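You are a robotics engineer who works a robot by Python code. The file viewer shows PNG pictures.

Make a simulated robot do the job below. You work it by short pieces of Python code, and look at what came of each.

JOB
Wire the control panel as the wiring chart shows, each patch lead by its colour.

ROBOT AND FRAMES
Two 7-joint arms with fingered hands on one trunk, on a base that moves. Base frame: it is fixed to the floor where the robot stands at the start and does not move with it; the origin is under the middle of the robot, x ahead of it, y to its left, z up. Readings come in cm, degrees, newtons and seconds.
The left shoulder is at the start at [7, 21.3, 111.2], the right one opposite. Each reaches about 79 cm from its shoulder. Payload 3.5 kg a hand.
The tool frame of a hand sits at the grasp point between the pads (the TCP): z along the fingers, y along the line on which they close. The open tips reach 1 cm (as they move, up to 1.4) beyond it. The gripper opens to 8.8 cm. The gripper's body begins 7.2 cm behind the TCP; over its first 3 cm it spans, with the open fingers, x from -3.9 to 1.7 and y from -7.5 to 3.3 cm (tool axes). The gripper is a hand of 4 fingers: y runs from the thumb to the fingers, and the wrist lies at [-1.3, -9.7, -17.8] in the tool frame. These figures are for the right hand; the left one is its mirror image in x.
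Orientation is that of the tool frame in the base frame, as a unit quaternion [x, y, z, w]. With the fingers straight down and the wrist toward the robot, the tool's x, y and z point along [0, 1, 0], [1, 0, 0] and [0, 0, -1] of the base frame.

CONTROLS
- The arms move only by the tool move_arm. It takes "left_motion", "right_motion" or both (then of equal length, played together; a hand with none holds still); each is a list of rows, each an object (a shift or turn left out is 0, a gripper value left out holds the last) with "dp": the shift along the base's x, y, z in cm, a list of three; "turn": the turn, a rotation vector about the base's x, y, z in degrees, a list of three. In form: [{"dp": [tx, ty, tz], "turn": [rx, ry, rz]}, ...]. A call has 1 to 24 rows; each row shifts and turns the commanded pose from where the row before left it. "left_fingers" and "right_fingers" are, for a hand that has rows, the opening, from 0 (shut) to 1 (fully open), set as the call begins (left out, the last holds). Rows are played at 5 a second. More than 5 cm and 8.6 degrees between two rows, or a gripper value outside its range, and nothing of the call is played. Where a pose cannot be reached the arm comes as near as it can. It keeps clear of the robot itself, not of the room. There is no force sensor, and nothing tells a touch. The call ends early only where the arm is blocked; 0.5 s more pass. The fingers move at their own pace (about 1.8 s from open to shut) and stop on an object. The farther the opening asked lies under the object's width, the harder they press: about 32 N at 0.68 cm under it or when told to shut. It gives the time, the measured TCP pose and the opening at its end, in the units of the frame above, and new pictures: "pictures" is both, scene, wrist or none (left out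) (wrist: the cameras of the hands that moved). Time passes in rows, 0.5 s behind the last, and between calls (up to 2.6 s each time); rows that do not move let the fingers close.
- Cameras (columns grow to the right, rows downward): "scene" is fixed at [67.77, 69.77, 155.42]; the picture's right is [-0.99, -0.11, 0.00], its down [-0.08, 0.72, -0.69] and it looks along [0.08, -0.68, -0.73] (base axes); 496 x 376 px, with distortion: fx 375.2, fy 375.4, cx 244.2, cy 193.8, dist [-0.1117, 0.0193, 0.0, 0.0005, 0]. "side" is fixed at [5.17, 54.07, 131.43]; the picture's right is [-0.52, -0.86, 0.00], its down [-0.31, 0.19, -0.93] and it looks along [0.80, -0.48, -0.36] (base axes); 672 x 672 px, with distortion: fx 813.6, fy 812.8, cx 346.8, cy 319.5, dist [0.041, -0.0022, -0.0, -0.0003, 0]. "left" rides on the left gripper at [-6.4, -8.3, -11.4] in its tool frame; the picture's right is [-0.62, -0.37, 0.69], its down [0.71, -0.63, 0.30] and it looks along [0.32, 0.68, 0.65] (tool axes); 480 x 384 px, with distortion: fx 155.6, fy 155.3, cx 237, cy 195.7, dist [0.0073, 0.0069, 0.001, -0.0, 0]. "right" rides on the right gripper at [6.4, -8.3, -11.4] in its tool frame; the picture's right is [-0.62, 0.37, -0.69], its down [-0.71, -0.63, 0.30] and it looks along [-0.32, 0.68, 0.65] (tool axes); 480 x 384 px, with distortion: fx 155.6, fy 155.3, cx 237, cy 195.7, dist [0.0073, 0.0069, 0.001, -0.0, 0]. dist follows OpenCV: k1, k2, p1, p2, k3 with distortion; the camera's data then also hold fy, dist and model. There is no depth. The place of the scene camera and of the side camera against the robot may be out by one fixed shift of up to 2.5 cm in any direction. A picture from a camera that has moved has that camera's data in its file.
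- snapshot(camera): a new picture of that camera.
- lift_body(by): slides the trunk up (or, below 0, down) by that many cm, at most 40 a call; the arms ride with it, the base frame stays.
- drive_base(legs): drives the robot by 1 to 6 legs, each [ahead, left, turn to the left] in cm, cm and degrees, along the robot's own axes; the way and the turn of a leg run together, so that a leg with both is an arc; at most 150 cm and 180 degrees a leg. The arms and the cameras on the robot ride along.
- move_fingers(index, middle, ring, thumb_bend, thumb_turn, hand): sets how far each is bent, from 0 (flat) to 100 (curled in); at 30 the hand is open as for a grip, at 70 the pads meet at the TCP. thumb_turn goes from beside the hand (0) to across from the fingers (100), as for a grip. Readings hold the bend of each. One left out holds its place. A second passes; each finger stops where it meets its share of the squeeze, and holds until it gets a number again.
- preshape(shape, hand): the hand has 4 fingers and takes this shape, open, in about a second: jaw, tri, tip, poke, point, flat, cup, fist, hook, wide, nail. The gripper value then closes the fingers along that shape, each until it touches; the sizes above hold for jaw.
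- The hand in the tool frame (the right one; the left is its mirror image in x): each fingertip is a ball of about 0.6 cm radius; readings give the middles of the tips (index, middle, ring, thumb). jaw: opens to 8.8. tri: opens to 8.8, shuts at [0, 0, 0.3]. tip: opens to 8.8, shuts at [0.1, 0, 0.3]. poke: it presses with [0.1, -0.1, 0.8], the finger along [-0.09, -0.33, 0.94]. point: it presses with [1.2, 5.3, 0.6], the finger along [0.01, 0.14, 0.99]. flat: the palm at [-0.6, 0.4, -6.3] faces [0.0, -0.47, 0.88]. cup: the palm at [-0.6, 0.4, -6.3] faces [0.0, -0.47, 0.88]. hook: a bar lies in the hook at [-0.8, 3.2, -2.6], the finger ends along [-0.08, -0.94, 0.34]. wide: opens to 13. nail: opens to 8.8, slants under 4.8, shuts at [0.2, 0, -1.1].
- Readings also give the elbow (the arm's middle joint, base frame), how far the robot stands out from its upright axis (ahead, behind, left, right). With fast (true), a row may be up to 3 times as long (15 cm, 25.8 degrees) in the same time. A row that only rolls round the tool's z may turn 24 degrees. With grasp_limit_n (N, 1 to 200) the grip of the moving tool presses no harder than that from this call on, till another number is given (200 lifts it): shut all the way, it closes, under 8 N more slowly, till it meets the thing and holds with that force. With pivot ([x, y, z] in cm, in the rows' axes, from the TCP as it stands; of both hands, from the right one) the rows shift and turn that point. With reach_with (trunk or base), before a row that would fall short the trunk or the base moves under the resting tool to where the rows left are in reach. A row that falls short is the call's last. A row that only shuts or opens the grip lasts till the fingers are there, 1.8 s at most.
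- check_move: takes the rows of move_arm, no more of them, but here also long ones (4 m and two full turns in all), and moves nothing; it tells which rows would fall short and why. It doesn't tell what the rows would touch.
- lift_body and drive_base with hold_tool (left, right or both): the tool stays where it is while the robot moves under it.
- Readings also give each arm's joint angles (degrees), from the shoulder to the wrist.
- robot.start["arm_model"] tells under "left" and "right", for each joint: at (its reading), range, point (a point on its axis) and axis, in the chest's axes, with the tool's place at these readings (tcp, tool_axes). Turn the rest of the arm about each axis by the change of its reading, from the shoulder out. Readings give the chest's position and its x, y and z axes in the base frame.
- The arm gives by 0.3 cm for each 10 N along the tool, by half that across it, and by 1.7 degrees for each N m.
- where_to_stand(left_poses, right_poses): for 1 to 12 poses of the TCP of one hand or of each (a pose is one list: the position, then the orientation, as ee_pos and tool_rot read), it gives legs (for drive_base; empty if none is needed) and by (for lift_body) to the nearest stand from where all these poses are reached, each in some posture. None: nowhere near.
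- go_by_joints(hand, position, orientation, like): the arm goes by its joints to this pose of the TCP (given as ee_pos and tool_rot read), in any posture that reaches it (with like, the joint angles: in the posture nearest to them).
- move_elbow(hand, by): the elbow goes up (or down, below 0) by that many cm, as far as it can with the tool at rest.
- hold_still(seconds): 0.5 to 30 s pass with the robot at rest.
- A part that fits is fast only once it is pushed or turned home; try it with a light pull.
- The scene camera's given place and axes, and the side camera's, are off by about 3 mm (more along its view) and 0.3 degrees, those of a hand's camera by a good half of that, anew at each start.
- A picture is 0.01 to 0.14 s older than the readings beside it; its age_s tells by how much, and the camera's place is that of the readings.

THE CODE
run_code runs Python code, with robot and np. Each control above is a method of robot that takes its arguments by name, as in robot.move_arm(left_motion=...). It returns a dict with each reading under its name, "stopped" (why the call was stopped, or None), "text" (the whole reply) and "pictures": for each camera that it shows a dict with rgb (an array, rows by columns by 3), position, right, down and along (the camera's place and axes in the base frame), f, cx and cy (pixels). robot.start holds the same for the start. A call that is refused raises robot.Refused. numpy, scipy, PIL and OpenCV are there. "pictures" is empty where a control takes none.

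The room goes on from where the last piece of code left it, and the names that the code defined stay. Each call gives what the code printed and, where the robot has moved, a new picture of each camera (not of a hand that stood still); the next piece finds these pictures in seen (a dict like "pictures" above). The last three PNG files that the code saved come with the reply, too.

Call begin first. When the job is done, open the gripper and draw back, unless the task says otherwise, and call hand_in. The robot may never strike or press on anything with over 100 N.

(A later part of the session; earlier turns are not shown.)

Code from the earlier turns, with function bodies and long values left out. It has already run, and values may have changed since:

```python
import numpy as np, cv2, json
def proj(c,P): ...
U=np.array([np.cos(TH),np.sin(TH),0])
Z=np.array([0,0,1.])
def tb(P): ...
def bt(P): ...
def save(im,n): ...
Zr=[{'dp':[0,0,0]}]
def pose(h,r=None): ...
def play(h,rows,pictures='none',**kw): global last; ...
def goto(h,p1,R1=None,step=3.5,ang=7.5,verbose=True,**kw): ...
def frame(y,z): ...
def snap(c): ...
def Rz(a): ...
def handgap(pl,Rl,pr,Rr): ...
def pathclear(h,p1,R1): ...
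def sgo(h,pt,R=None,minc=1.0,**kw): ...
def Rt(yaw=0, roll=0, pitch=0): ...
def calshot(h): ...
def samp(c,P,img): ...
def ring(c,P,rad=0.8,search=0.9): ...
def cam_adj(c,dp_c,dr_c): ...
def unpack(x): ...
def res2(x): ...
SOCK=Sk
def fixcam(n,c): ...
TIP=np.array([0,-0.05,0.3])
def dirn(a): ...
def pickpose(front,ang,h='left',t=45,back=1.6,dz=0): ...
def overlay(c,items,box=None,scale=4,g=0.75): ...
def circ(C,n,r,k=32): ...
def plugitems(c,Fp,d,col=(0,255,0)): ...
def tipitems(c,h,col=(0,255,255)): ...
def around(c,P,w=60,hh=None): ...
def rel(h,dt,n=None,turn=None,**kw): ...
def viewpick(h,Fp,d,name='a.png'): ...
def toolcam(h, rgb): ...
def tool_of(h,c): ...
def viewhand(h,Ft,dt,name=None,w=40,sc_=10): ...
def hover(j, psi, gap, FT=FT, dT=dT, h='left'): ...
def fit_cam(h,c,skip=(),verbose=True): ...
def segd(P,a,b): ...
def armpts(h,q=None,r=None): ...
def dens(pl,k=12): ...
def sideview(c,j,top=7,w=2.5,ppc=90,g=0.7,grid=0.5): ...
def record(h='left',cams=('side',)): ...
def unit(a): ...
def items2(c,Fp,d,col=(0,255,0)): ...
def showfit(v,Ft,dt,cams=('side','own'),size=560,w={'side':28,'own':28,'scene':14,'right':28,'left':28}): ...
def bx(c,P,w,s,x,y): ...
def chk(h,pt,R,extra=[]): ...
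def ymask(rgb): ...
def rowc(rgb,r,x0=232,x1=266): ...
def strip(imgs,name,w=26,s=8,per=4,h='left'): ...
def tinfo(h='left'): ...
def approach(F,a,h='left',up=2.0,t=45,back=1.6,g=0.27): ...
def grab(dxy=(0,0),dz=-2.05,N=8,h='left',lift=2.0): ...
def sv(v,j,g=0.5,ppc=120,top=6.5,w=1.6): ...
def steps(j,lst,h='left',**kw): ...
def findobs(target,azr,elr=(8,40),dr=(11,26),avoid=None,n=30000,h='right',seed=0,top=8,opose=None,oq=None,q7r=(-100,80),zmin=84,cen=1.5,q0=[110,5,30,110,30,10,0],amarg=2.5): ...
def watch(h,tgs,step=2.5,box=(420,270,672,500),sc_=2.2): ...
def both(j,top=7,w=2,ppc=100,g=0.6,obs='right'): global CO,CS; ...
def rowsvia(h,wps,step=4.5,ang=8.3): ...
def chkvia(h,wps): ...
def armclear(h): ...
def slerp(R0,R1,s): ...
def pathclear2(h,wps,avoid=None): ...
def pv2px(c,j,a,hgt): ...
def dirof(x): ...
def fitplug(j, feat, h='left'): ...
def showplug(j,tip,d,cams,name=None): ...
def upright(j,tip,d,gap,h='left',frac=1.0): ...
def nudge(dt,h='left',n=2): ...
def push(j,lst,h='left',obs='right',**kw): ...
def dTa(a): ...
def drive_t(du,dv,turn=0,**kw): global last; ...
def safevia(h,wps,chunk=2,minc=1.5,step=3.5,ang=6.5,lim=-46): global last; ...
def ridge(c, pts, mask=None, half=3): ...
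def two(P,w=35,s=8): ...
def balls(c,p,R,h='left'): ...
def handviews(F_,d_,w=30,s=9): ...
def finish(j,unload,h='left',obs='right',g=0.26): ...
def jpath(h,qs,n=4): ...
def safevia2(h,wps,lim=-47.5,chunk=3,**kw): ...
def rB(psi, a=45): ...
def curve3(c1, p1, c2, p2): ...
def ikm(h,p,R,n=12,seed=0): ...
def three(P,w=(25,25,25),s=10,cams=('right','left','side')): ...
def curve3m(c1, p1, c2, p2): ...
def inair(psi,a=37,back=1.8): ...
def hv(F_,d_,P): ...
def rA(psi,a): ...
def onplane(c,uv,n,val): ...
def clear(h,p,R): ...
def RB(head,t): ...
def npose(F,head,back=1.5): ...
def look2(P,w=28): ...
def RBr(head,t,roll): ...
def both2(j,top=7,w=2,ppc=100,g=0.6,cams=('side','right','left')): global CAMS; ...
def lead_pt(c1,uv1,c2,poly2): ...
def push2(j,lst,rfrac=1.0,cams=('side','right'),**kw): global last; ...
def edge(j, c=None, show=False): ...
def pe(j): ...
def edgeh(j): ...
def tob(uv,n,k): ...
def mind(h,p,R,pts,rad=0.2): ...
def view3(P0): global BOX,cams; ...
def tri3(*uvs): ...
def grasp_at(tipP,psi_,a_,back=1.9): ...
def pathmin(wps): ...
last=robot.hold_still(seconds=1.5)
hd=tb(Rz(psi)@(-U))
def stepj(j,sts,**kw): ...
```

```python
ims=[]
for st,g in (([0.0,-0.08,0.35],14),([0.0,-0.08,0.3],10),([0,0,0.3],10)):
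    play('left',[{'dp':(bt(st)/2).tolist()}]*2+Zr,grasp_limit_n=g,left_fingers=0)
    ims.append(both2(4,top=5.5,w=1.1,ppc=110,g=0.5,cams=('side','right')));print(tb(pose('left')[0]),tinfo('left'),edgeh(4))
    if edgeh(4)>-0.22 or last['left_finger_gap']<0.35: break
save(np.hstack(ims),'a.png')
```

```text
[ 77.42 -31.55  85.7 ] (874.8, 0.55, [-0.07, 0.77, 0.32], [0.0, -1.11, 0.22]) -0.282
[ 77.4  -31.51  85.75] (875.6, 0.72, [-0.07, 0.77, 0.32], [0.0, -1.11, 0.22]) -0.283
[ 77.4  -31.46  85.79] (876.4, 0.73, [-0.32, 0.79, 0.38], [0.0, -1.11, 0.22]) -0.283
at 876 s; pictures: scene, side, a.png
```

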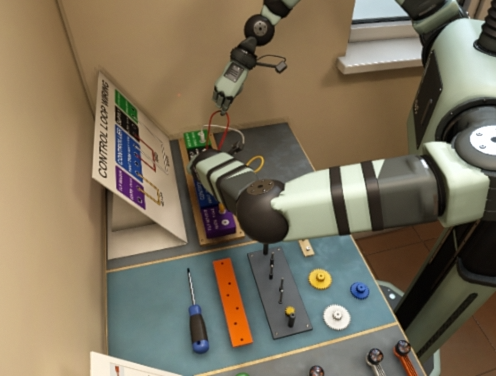

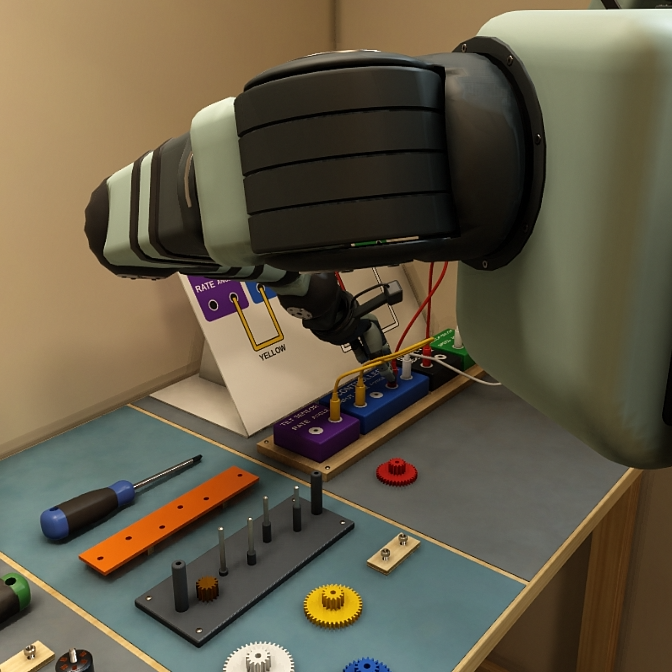

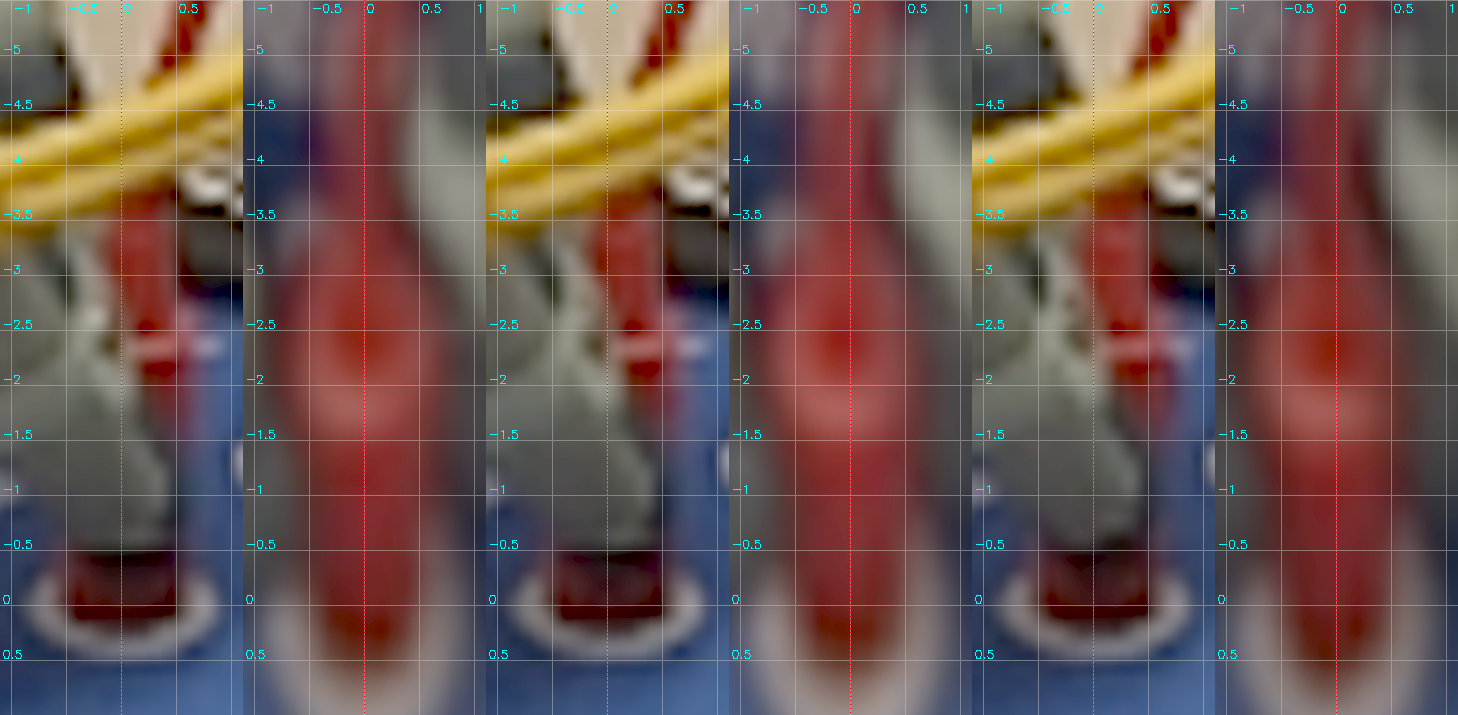

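```python
play('left',[{'dp':[0,0,-0.22]}]+Zr)
play('left',Zr*4,left_fingers=0.27);print(tinfo('left'))
nudge([0,0,0.6]);nudge(-hd*2.5+[0,0,2.0],n=3)
im1=both2(4,top=5.5,w=1.5,ppc=100,g=0.5);print(edgeh(4),edgeh(6),edgeh(1),edgeh(2))
save(im1,'a.png')
pc=tb(pose('left')[0]);Rl=pose('left')[1]
w=[(pc+[1.0,0.5,7],Rl),(np.array([80,-24,103.0]),rA(30,32))]
print(pathmin(w),chkvia('left',w))
```

```text
(879.2, 2.49, [0.01, 1.8, 0.37], [-0.06, -1.89, 0.32])
-0.251 -0.222 -0.23 -0.232
{'table': 7.5, 'panel': 3.6, 'yel': 2.5, 'wh': 3.9, 'p5': 3.7, 'leg': 8.1, 'oth': 7.2} every row is in reach
at 881 s; pictures: scene, left, side, a.png
```

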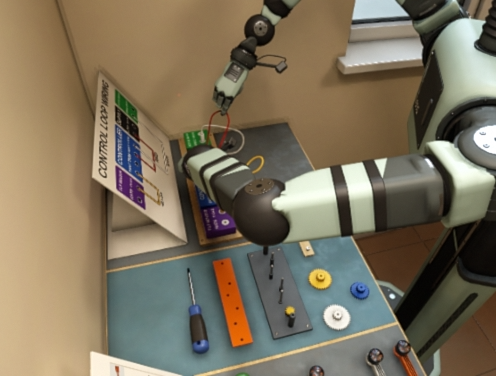

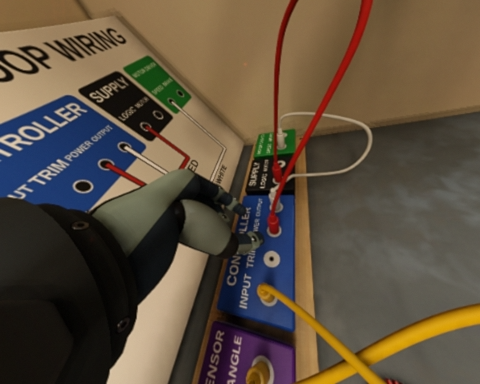

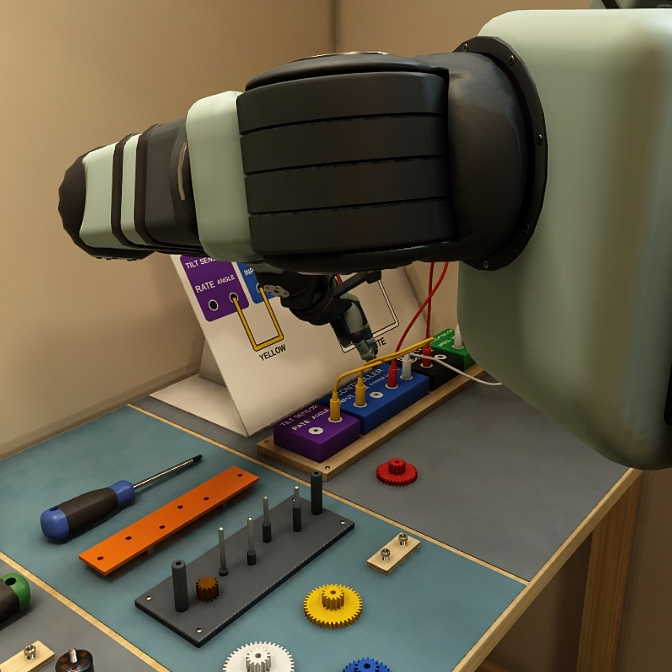

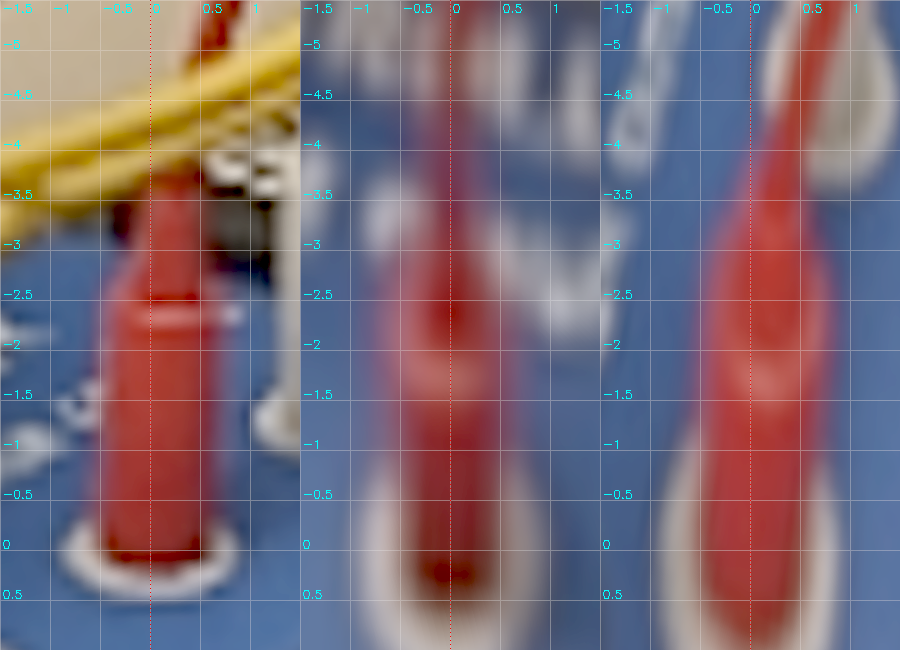

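```python
for pt,R in w: sgo('left',pt,R,step=2.5)
nudge([0.5,0,-1.0],'right',n=2)
play('right',Zr*6,right_fingers=0.35);print(tinfo('right'))
last=robot.hold_still(seconds=2)
c=snap('left');save(cv2.resize(c['rgb'],None,fx=2,fy=2,interpolation=cv2.INTER_CUBIC),'a.png')
```

```text
left at [ 80.53 -29.44  95.31] err [-0.15 -0.08  0.07] [ 0.01 -0.11  0.01] q [84.3, 24.5, 82.7, 77.2, 33.7, -1.8, -52.6] elbow [ 76.06  10.37 119.61] gap 2.48
left at [ 79.73 -24.05 103.02] err [ 0.27  0.05 -0.02] [-0.02 -0.38 -0.23] q [92.9, 36.3, 84.7, 89.7, 39.3, -10.6, -50.6] elbow [ 76.87  16.51 123.74] gap 2.48
(886.6, 3.07, [-0.01, 2.24, 0.29], [-0.01, -2.26, 0.27])
at 889 s; pictures: scene, right, left, side, a.png
```

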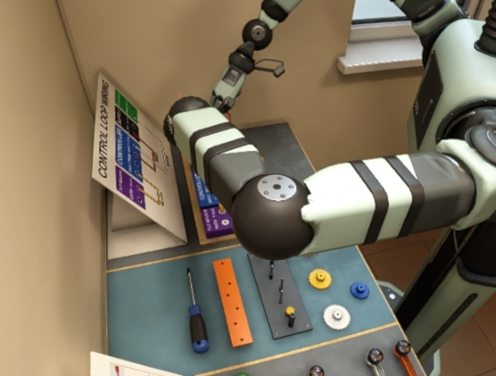

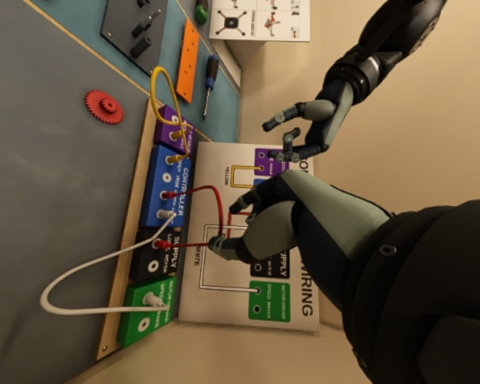

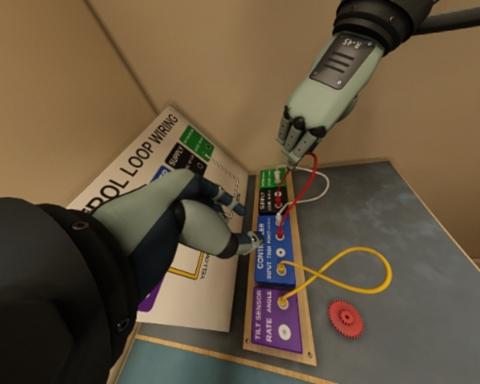

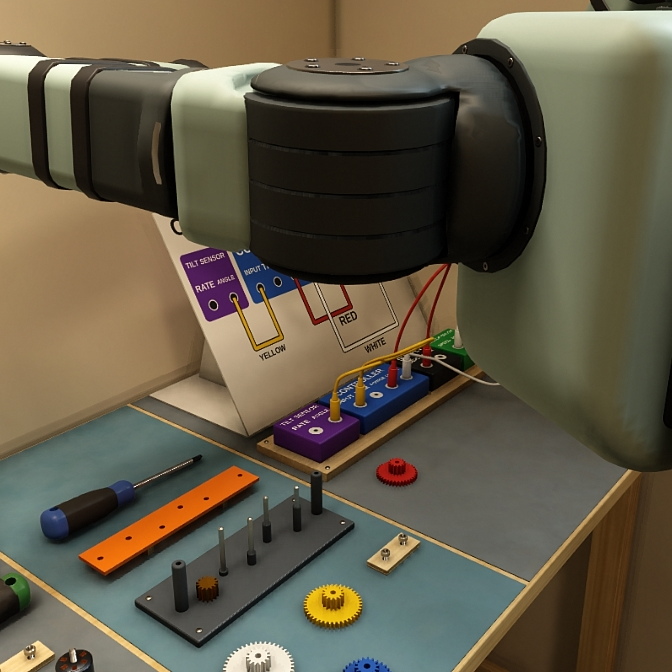

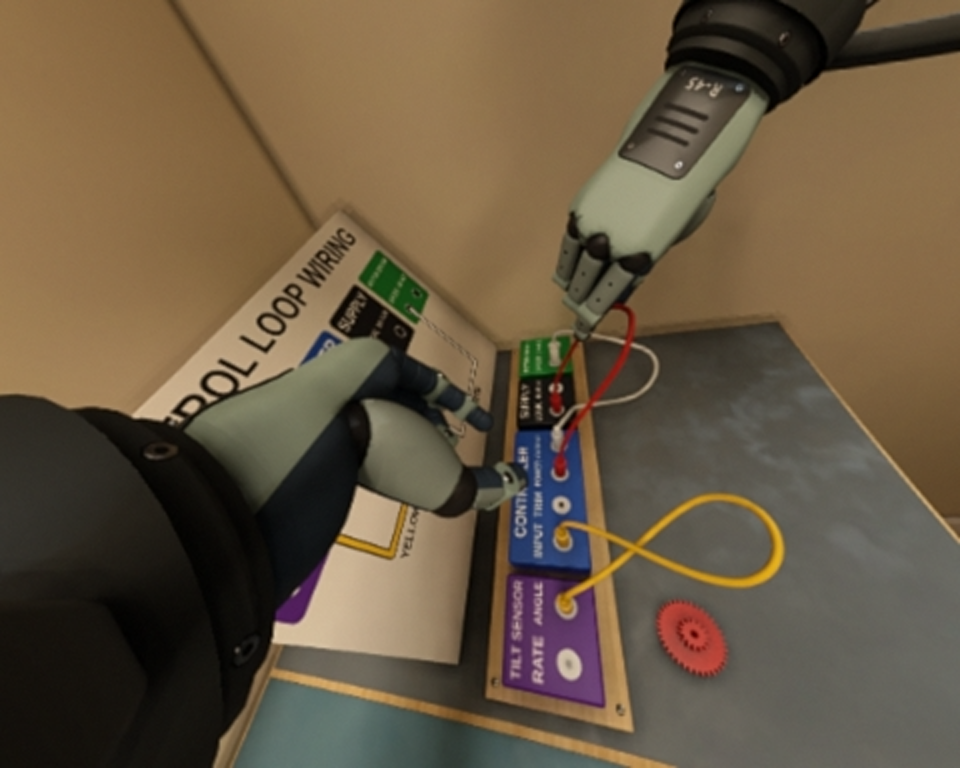

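```python
pr=tb(pose('right')[0]);Rr=pose('right')[1]
w=[(pr+[-0.5,0,4],Rr),(pr+[-2,0,9],Rr)]
print(pathclear2('right',w),chkvia('right',w))
goto('right',bt(w[0][0]),Rr,step=0.7)
c=snap('left');im0=cv2.resize(c['rgb'][60:330,200:440],None,fx=3,fy=3,interpolation=cv2.INTER_CUBIC)
last=robot.hold_still(seconds=2)
c=snap('left');im1=cv2.resize(c['rgb'][60:330,200:440],None,fx=3,fy=3,interpolation=cv2.INTER_CUBIC)
save(np.hstack([im0,im1]),'a.png')
```

```text
{'table': 20.2, 'panel': 16.4, 'wall': 12.3, 'back': 31.3, 'chart': 21.0, 'posts': 30.3, 'chart2': 54.5, 'other': 8.8} every row is in reach
right at [ 72.61 -36.11 105.17] err [ 0.1  -0.    0.01] [0. 0. 0.] q [139.5, 0.5, -6.1, 103.0, -38.6, -9.3, -74.4] elbow [ 44.85 -32.4  143.28] gap 3.07
at 892 s; pictures: scene, right, side, a.png
```

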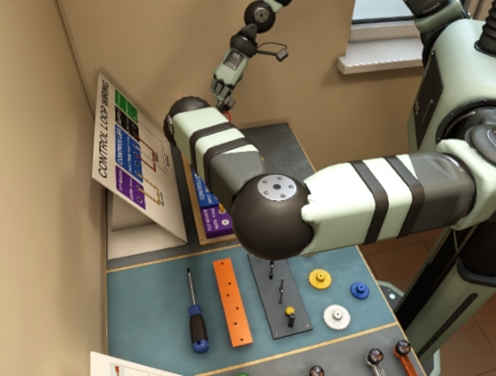

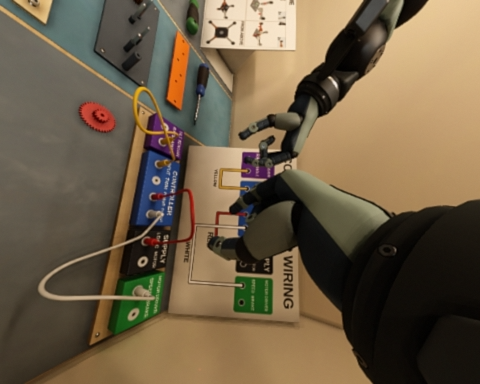

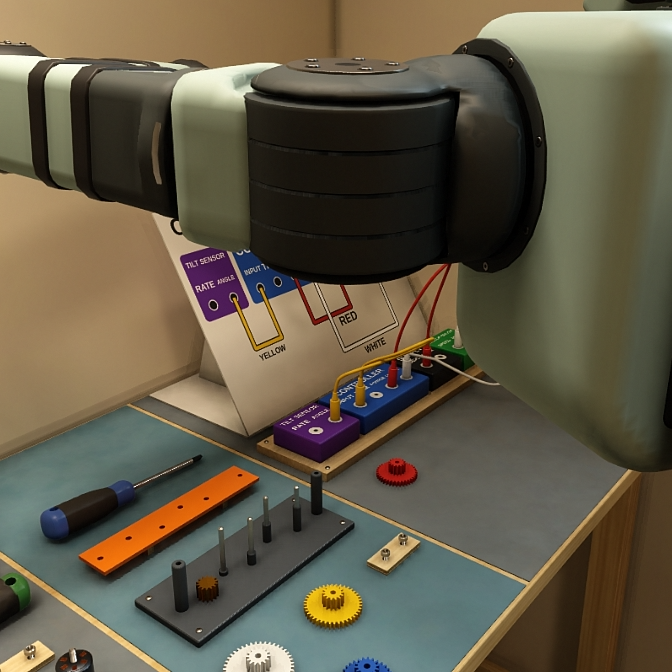

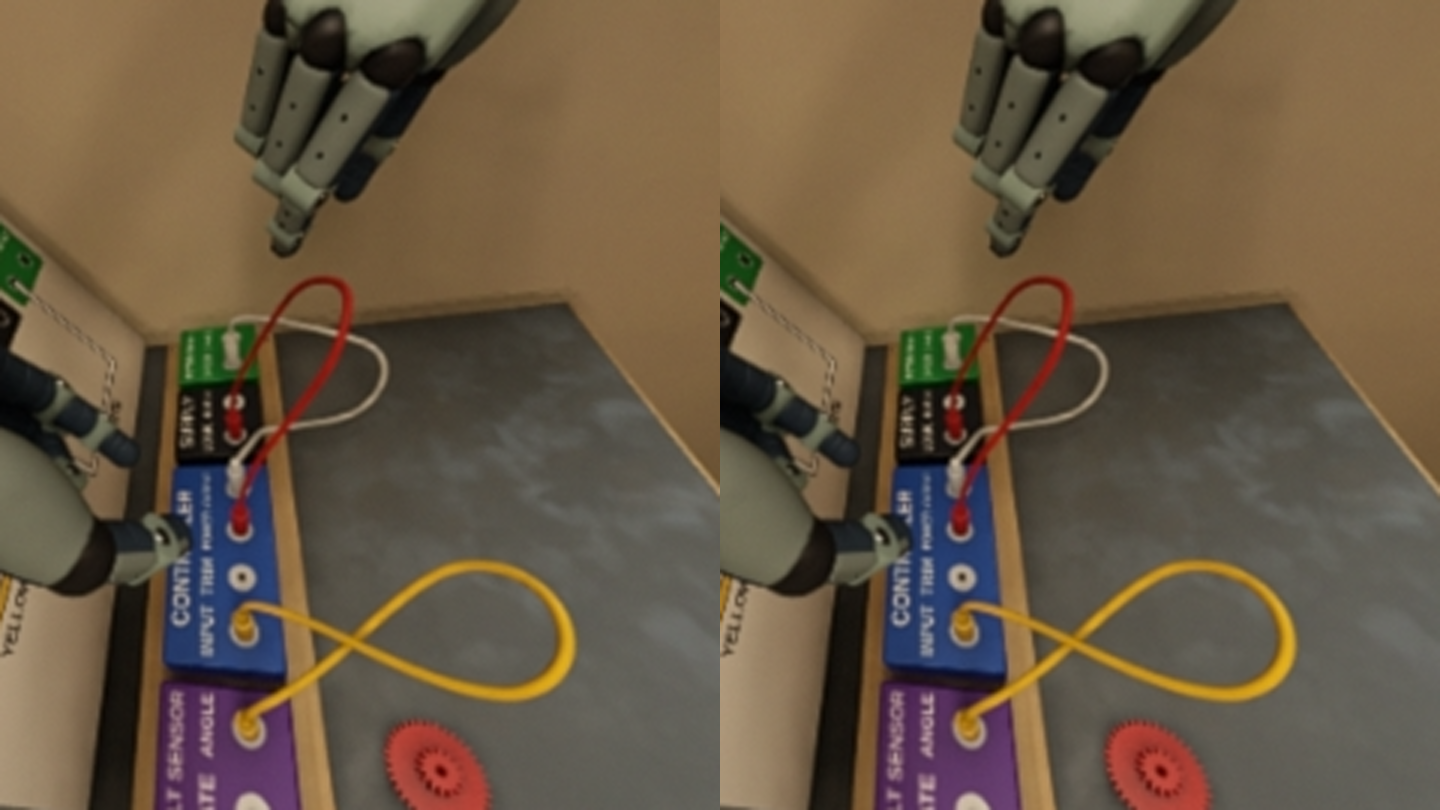

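```python
safevia2('right',[(pr+[-4,0,10],Rr)])
cs=fixcam('side',snap('side'));CAMS['side']=cs
print({j:edgeh(j) for j in (1,2,4,6)})
save(np.hstack([sideview(cs,j,top=4.5,w=1.15,ppc=115,g=0.6)[0] for j in (1,2,4,5,6,8)]),'a.png')
```

```text
right at [ 69.34 -36.05 111.09] err [-0.13 -0.06  0.09] [0. 0. 0.] [151.7, 1.5, -8.8, 110.1, -40.4, -15.1, -73.7] elbow [ 40.39 -30.58 147.44] worst -30.6
{1: -0.23, 2: -0.232, 4: -0.25, 6: -0.22}
at 894 s; pictures: scene, right, side, a.png
```

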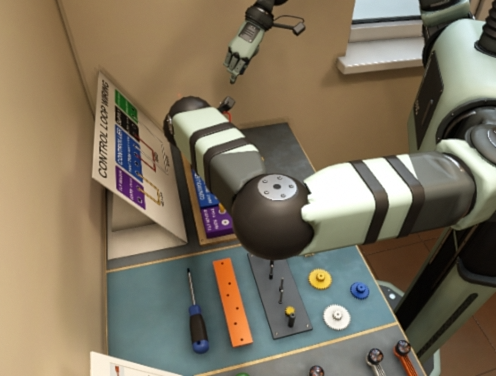

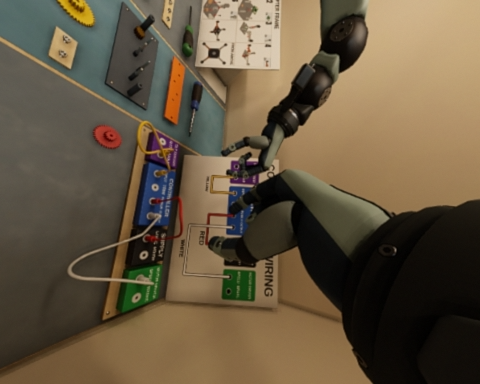

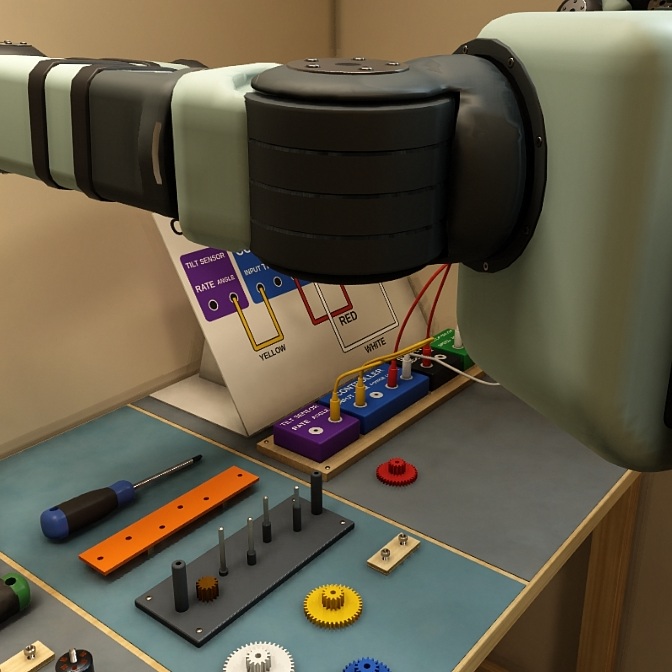

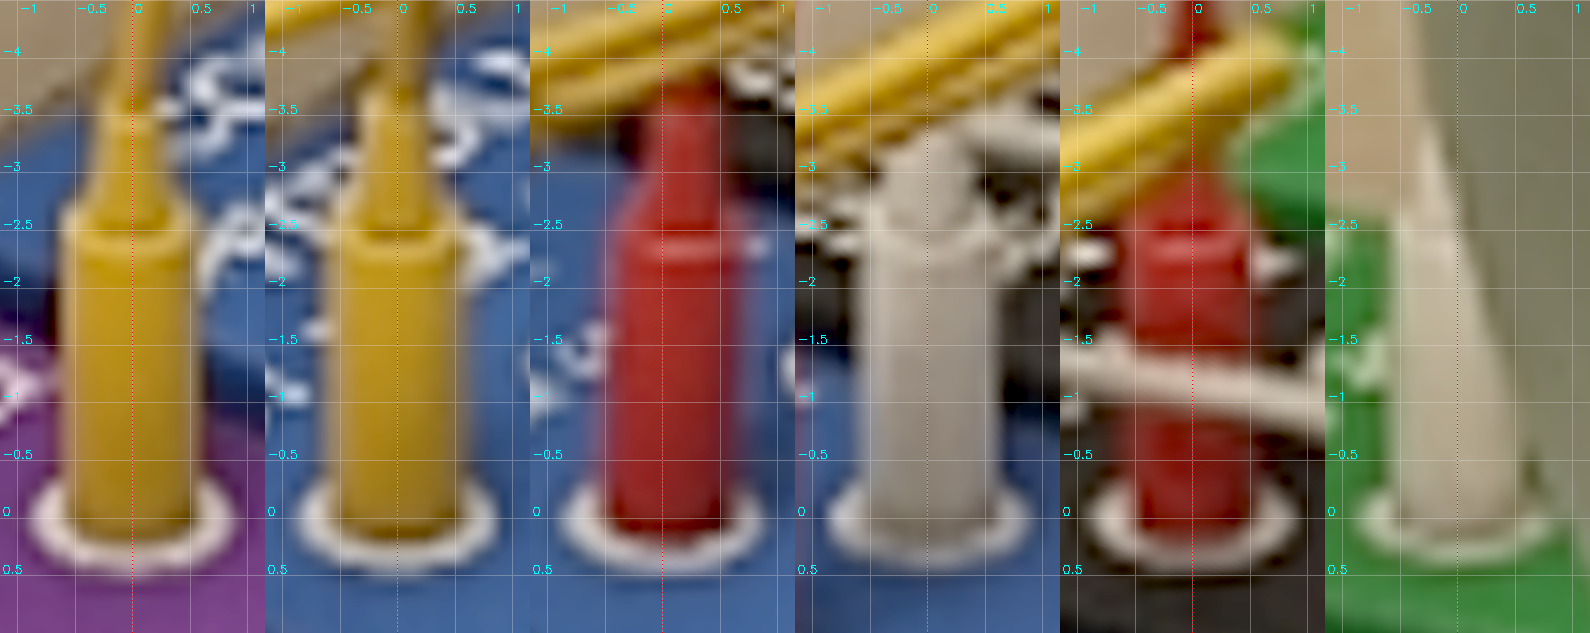

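```python
for j in (1,2,4,6): pe(j)
def rimprof(j,x0=0.0,ch=1):
    c=CAMS['side'];los=SOCK[j]-c['position'];los[2]=0;los/=np.linalg.norm(los);e1=np.cross(los,Z)
    hs=np.arange(2.0,2.75,0.05);im=c['rgb'].astype(np.float32);out=[]
    for hh in hs:
        uv=proj(c,np.array([SOCK[j]+e1*(x+x0)+Z*hh for x in np.linspace(-.2,.2,7)]))
        out.append(np.mean([cv2.getRectSubPix(im,(1,1),(float(u),float(v)))[0,0][ch] for u,v in uv]))
    out=np.array(out);wt=np.maximum(out-np.percentile(out,50),0);return round(float((hs*wt).sum()/wt.sum()),3),np.round(out).astype(int).tolist()
for j,x0,ch in ((1,0,2),(2,-.03,2),(4,.13,2),(5,0,2),(6,-.05,2)): print(j,rimprof(j,x0,ch))
```

```text
1 [5, 5, 5, 6, 7, 8, 9, 9, 10, 11, 16, 21, 37, 72, 106, 111, 102, 94, 84, 73, 67, 72]
2 [6, 6, 6, 7, 8, 9, 10, 11, 12, 11, 10, 8, 36, 77, 118, 115, 107, 99, 93, 87, 84, 90]
4 [9, 9, 9, 9, 10, 9, 8, 7, 6, 4, 3, 21, 44, 68, 90, 110, 127, 111, 93, 78, 85, 92]
6 [3, 4, 5, 7, 7, 6, 5, 4, 3, 2, 8, 17, 26, 36, 46, 56, 47, 28, 9, 3, 5, 7]
1 (2.358, [5, 4, 3, 6, 9, 14, 23, 31, 26, 14, 1, 4, 7, 9, 10])
2 (2.326, [6, 6, 7, 8, 11, 21, 31, 28, 15, 2, 3, 6, 9, 10, 11])
4 (2.353, [10, 9, 8, 8, 9, 21, 34, 40, 26, 11, 4, 7, 10, 12, 13])
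5 (2.342, [95, 94, 93, 94, 103, 113, 117, 111, 105, 101, 99, 97, 98, 101, 105])
6 (2.337, [9, 9, 9, 8, 9, 21, 32, 40, 26, 12, 1, 4, 7, 9, 8])
at 894 s; pictures: none, as the robot has not moved
```

```python
a=35;d_=dTa(a);F_=TIP+2.0*d_;psi=36;hd=tb(Rz(psi)@(-U))
ph,Rh=hover(4,psi,-0.95+0.03,F_,d_);lean=np.array([-0.12,0.0,0])
w=[(ph+lean-hd*3.2+[0,0.3,8],Rh),(ph+lean-hd*2.2+[0,0,1.0],Rh)]
print(ph,pathmin(w+[(ph+lean,Rh)]),chkvia('left',w+[(ph+lean,Rh),(ph+[0,0,-1.5],Rh)]))
sgo('left',*w[0],step=2.5);sgo('left',*w[1],step=1.2);play('left',Zr)
cl=fit_cam('left',snap('left'),skip=(1,2,4,5,6,8));pt_,Rt_=tool_of('left',cl);corr=tb(pt_)-tb(pose('left')[0]);print(corr)
tgt=ph+lean-corr*0.7-hd*0.03
goto('left',bt(tgt+[0,0,0.3]),Rh,step=0.8);play('left',Zr)
e=tgt-tb(pose('left')[0]);nudge(e);print(e)
save(both2(4,top=5.5,w=2.2,ppc=90,g=0.5),'a.png')
save(hv(F_,d_,SOCK[4]+2*Z),'b.png')
print(tb(pose('left')[0]),tinfo('left'))
```

```text
[ 77.44 -31.46  86.16] {'table': 5.3, 'panel': 1.4, 'yel': 1.7, 'wh': 1.6, 'p5': 1.2, 'leg': 6.3, 'oth': 11.3} every row is in reach
left at [ 80.16 -29.42  94.2 ] err [-0.25  0.14 -0.04] [-0.    0.13  0.33] q [81.4, 25.9, 82.8, 76.3, 29.2, -5.7, -52.5] elbow [ 76.17  11.13 118.02] gap 2.48
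left at [ 78.9  -30.11  87.16] err [ 0.19 -0.06 -0.  ] [ 0.48 -0.13 -0.24] q [72.4, 21.7, 81.3, 68.9, 22.2, -4.9, -58.1] elbow [ 74.62   9.87 114.01] gap 2.48
left sockets [3] corr [ 0.01 -0.04  0.02  0.01  0.   -0.  ] cost 0.1
[0.02 0.07 0.04]
left at [ 77.26 -31.5   86.42] err [0.06 0.01 0.01] [-0.05  0.02 -0.34] q [71.8, 19.1, 80.7, 68.7, 21.8, -2.6, -57.1] elbow [ 74.52   8.58 113.41] gap 2.48
[ 0.03  0.01 -0.31]
[ 77.41 -31.42  86.13] (899.1, 2.48, [0.01, 1.8, 0.37], [-0.06, -1.89, 0.32])
at 899 s; pictures: scene, left, side, a.png, b.png
```

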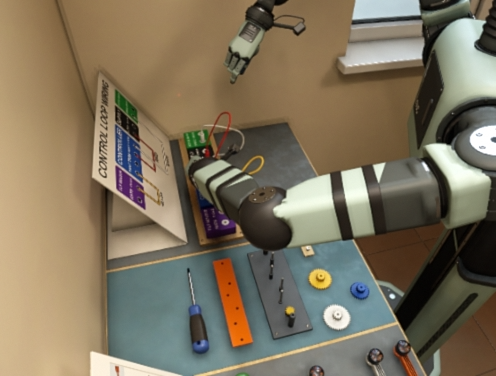

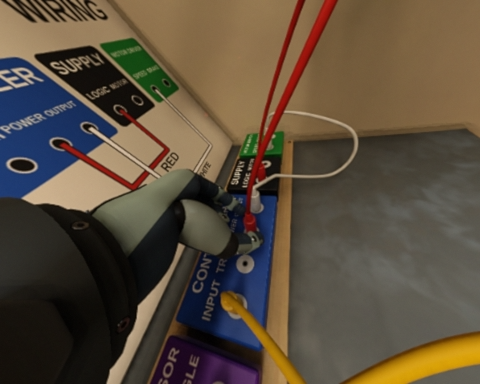

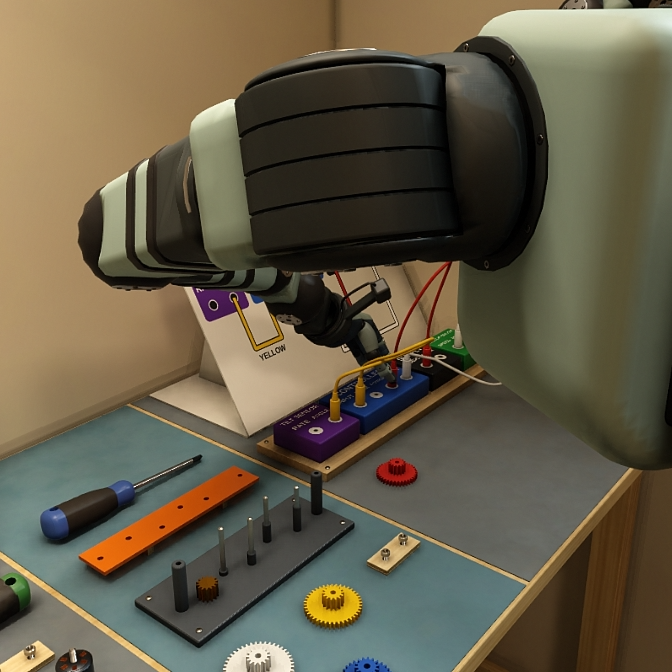

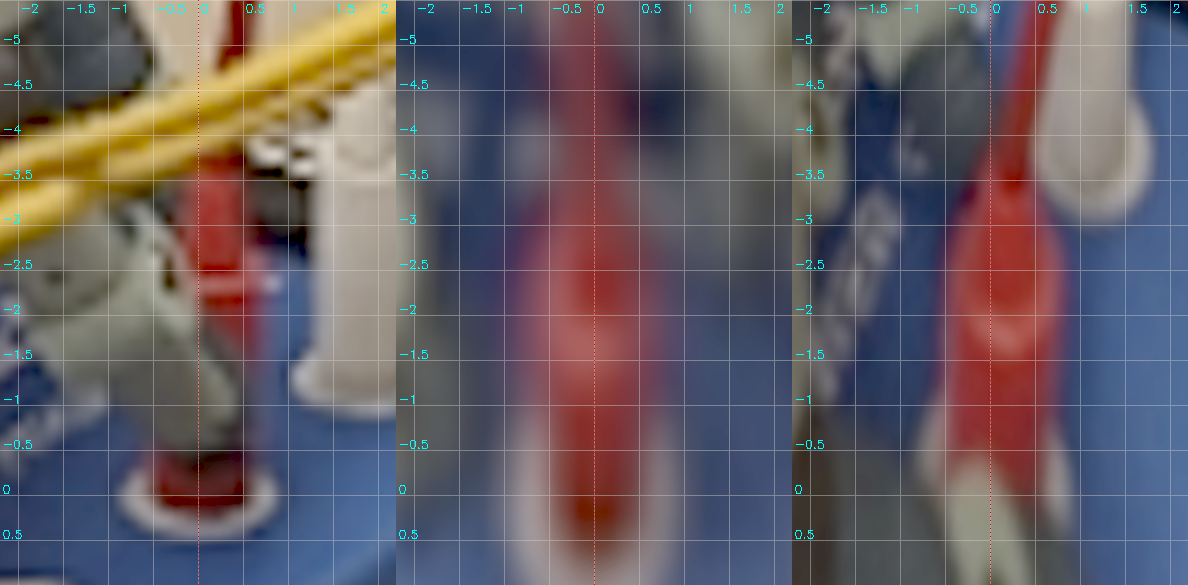

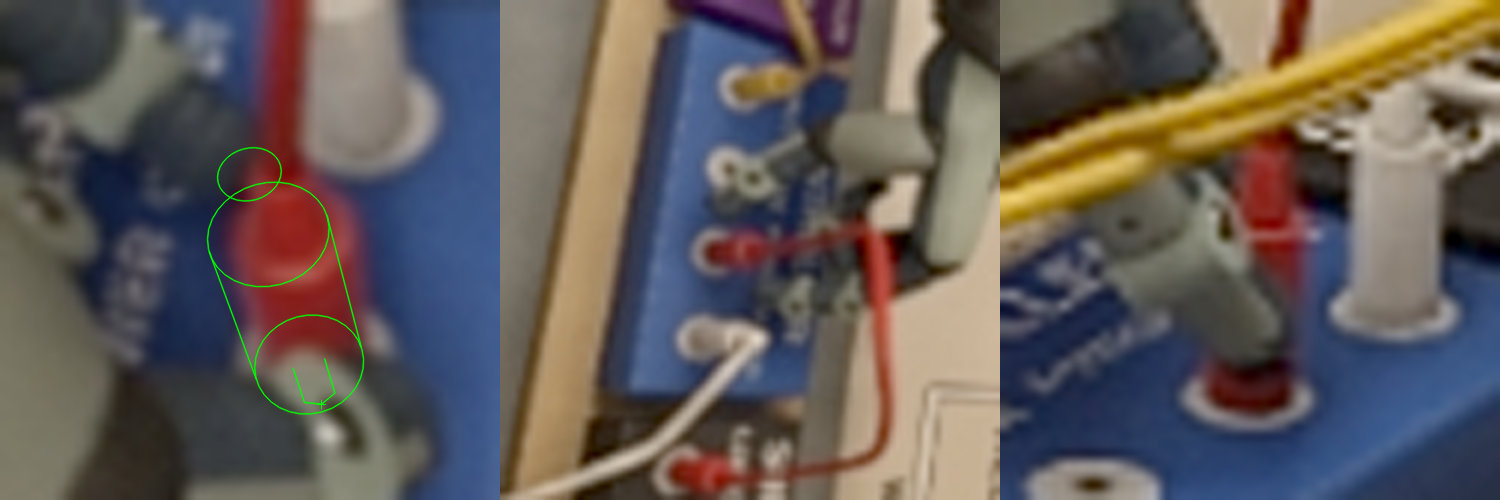

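```python
nudge(hd*0.1)
play('left',Zr*4,left_fingers=0,grasp_limit_n=12);play('left',Zr*2);print(tb(pose('left')[0]),tinfo('left'))
im=hv(F_,d_,SOCK[4]+2*Z);save(im,'b.png')
stepj(4,[[0.06,0.02,-0.2],[0.04,0.05,-0.25]],grasp_limit_n=16,left_fingers=0);pe(4)
```

```text
[ 77.35 -31.47  86.19] (902.5, 0.9, [-0.13, 0.94, 0.27], [-0.03, -0.86, 0.16])
[0.06, 0.02, -0.2] [ 77.35 -31.59  86.18] (903.3, 0.82, [-0.09, 0.93, 0.31], [-0.08, -0.91, 0.14]) -0.229
[0.04, 0.05, -0.25] [ 77.37 -31.49  85.97] (904.0, 0.88, [-0.09, 0.93, 0.31], [-0.08, -0.91, 0.14]) -0.216
4 [3, 2, 2, 3, 3, 3, 3, 2, 2, 1, 0, 14, 32, 49, 58, 66, 72, 64, 55, 47, 52, 58]
at 904 s; pictures: scene, left, side, b.png, a.png
```

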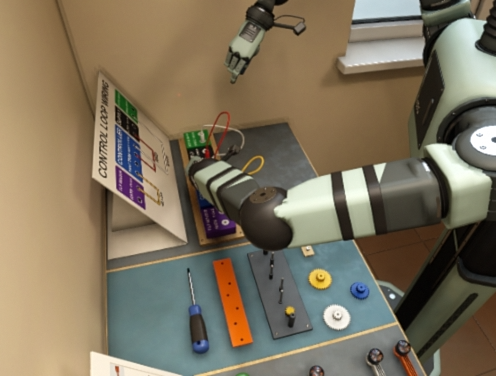

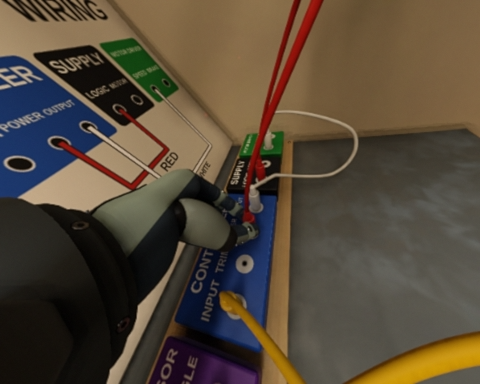

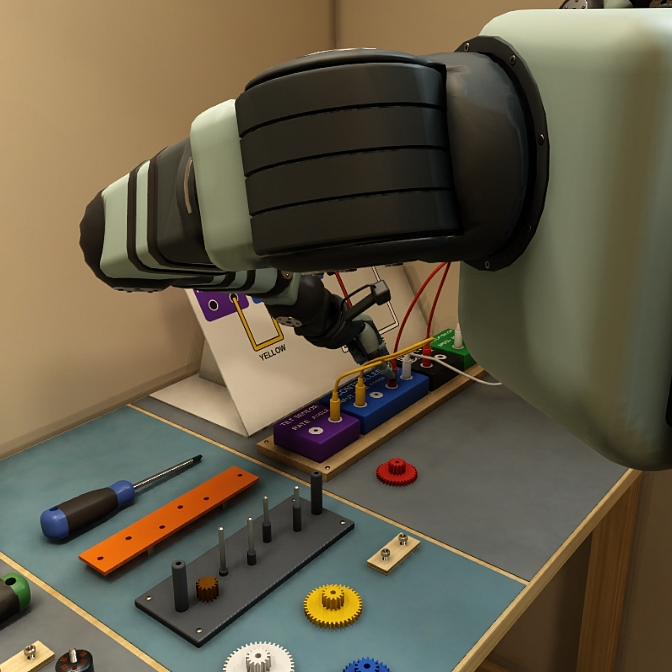

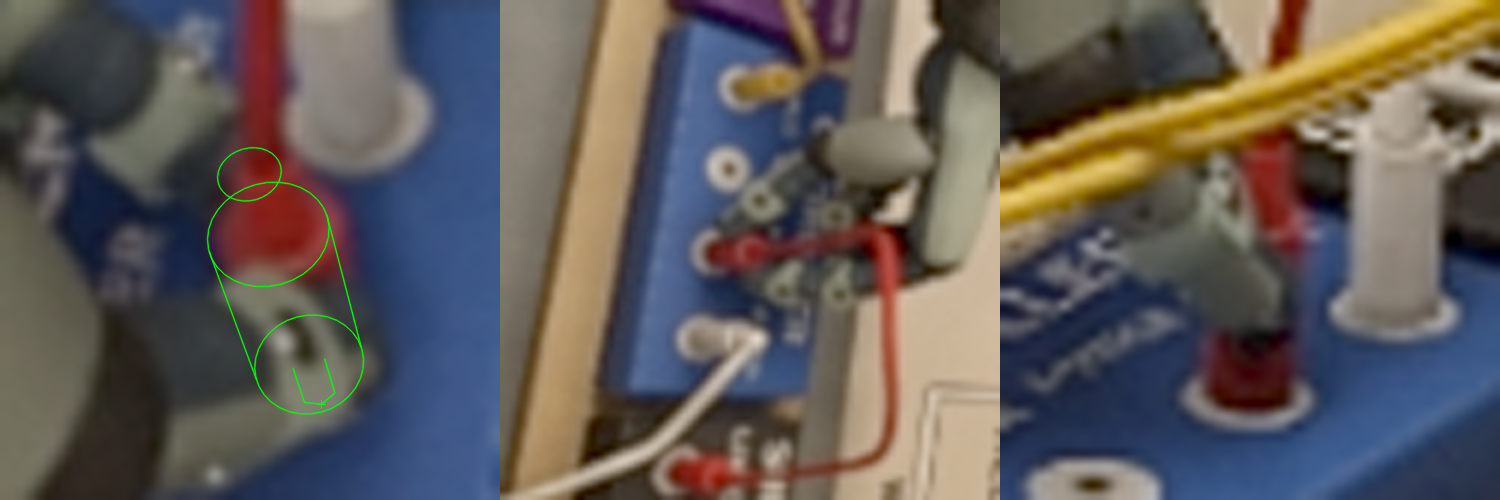

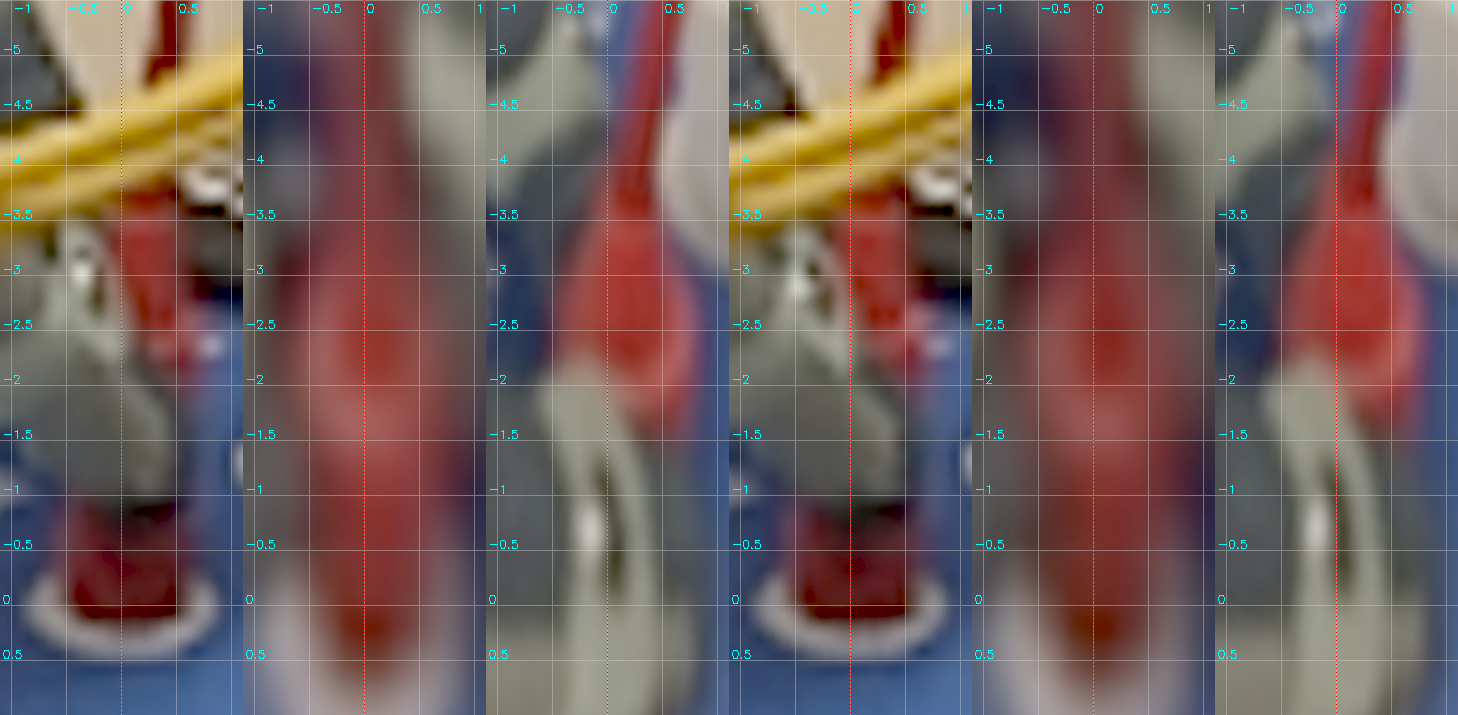

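```python
stepj(4,[[0.13,0.08,-0.12],[0.08,0.05,-0.15]],grasp_limit_n=18,left_fingers=0);pe(4)
```

```text
[0.13, 0.08, -0.12] [ 77.65 -31.4   86.1 ] (905.0, 0.85, [-0.09, 0.93, 0.31], [-0.18, -0.92, 0.22]) -0.215
[0.08, 0.05, -0.15] [ 77.71 -31.38  86.05] (906.0, 0.85, [-0.09, 0.93, 0.31], [-0.18, -0.92, 0.22]) -0.21
4 [3, 3, 3, 3, 3, 3, 3, 2, 1, 1, 0, 16, 36, 56, 64, 71, 77, 68, 59, 51, 56, 62]
at 906 s; pictures: scene, side, a.png
```

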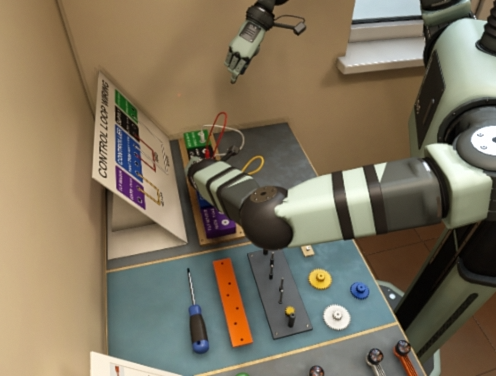

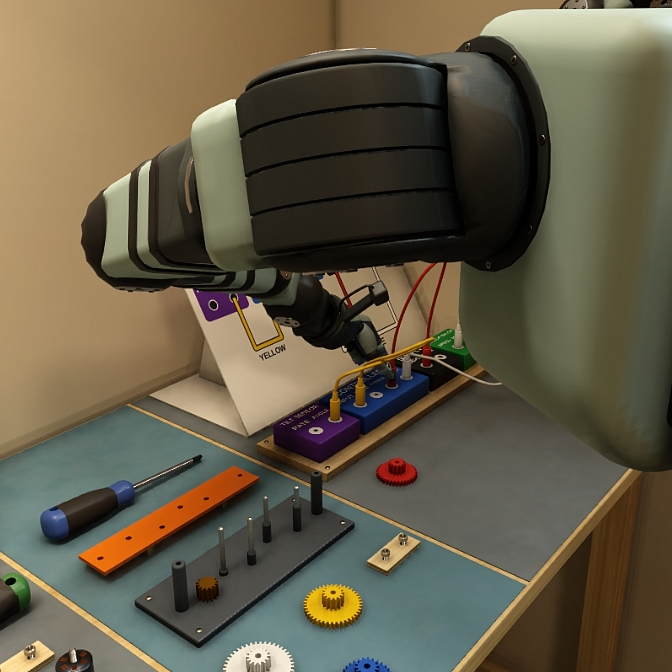

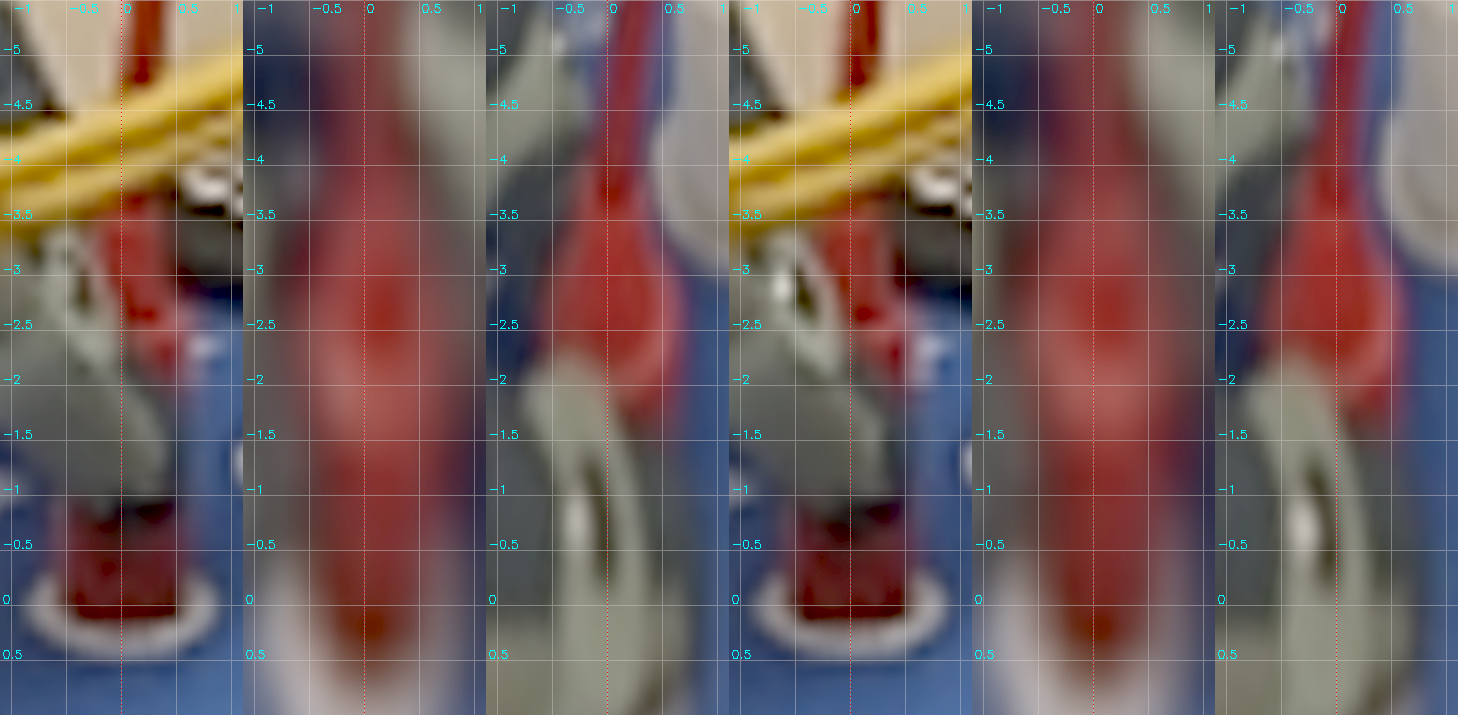

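```python
ims=[]
for st in ([0.0,0.07,-0.2],[0.0,0.06,-0.18],[0.0,0.04,-0.15]):
    play('left',[{'dp':(bt(st)/2).tolist()}]*2+Zr,grasp_limit_n=19,left_fingers=0)
    ims.append(both2(4,top=4.5,w=0.9,ppc=100,g=0.5));print(tb(pose('left')[0]),tinfo('left'),edgeh(4));pe(4)
    if edgeh(4)<-0.27 or last['left_finger_gap']<0.5: break
save(np.hstack(ims),'a.png')
```

```text
[ 77.7  -31.34  85.82] (906.7, 0.88, [-0.21, 0.92, 0.37], [-0.18, -0.92, 0.22]) -0.223
4 [3, 2, 2, 2, 3, 2, 2, 1, 1, 1, 0, 14, 32, 50, 61, 70, 79, 69, 59, 50, 56, 61]
[ 77.71 -31.33  85.79] (907.4, 0.88, [-0.21, 0.92, 0.37], [-0.18, -0.92, 0.22]) -0.222
4 [3, 3, 3, 3, 3, 2, 2, 1, 1, 1, 0, 15, 33, 52, 62, 71, 79, 70, 60, 51, 56, 62]
[ 77.65 -31.27  85.86] (908.1, 0.88, [-0.21, 0.92, 0.37], [-0.3, -0.94, 0.17]) -0.23
4 [4, 5, 4, 4, 3, 3, 2, 2, 1, 1, 0, 14, 31, 48, 59, 69, 78, 69, 59, 51, 56, 61]
at 908 s; pictures: scene, side, a.png
```

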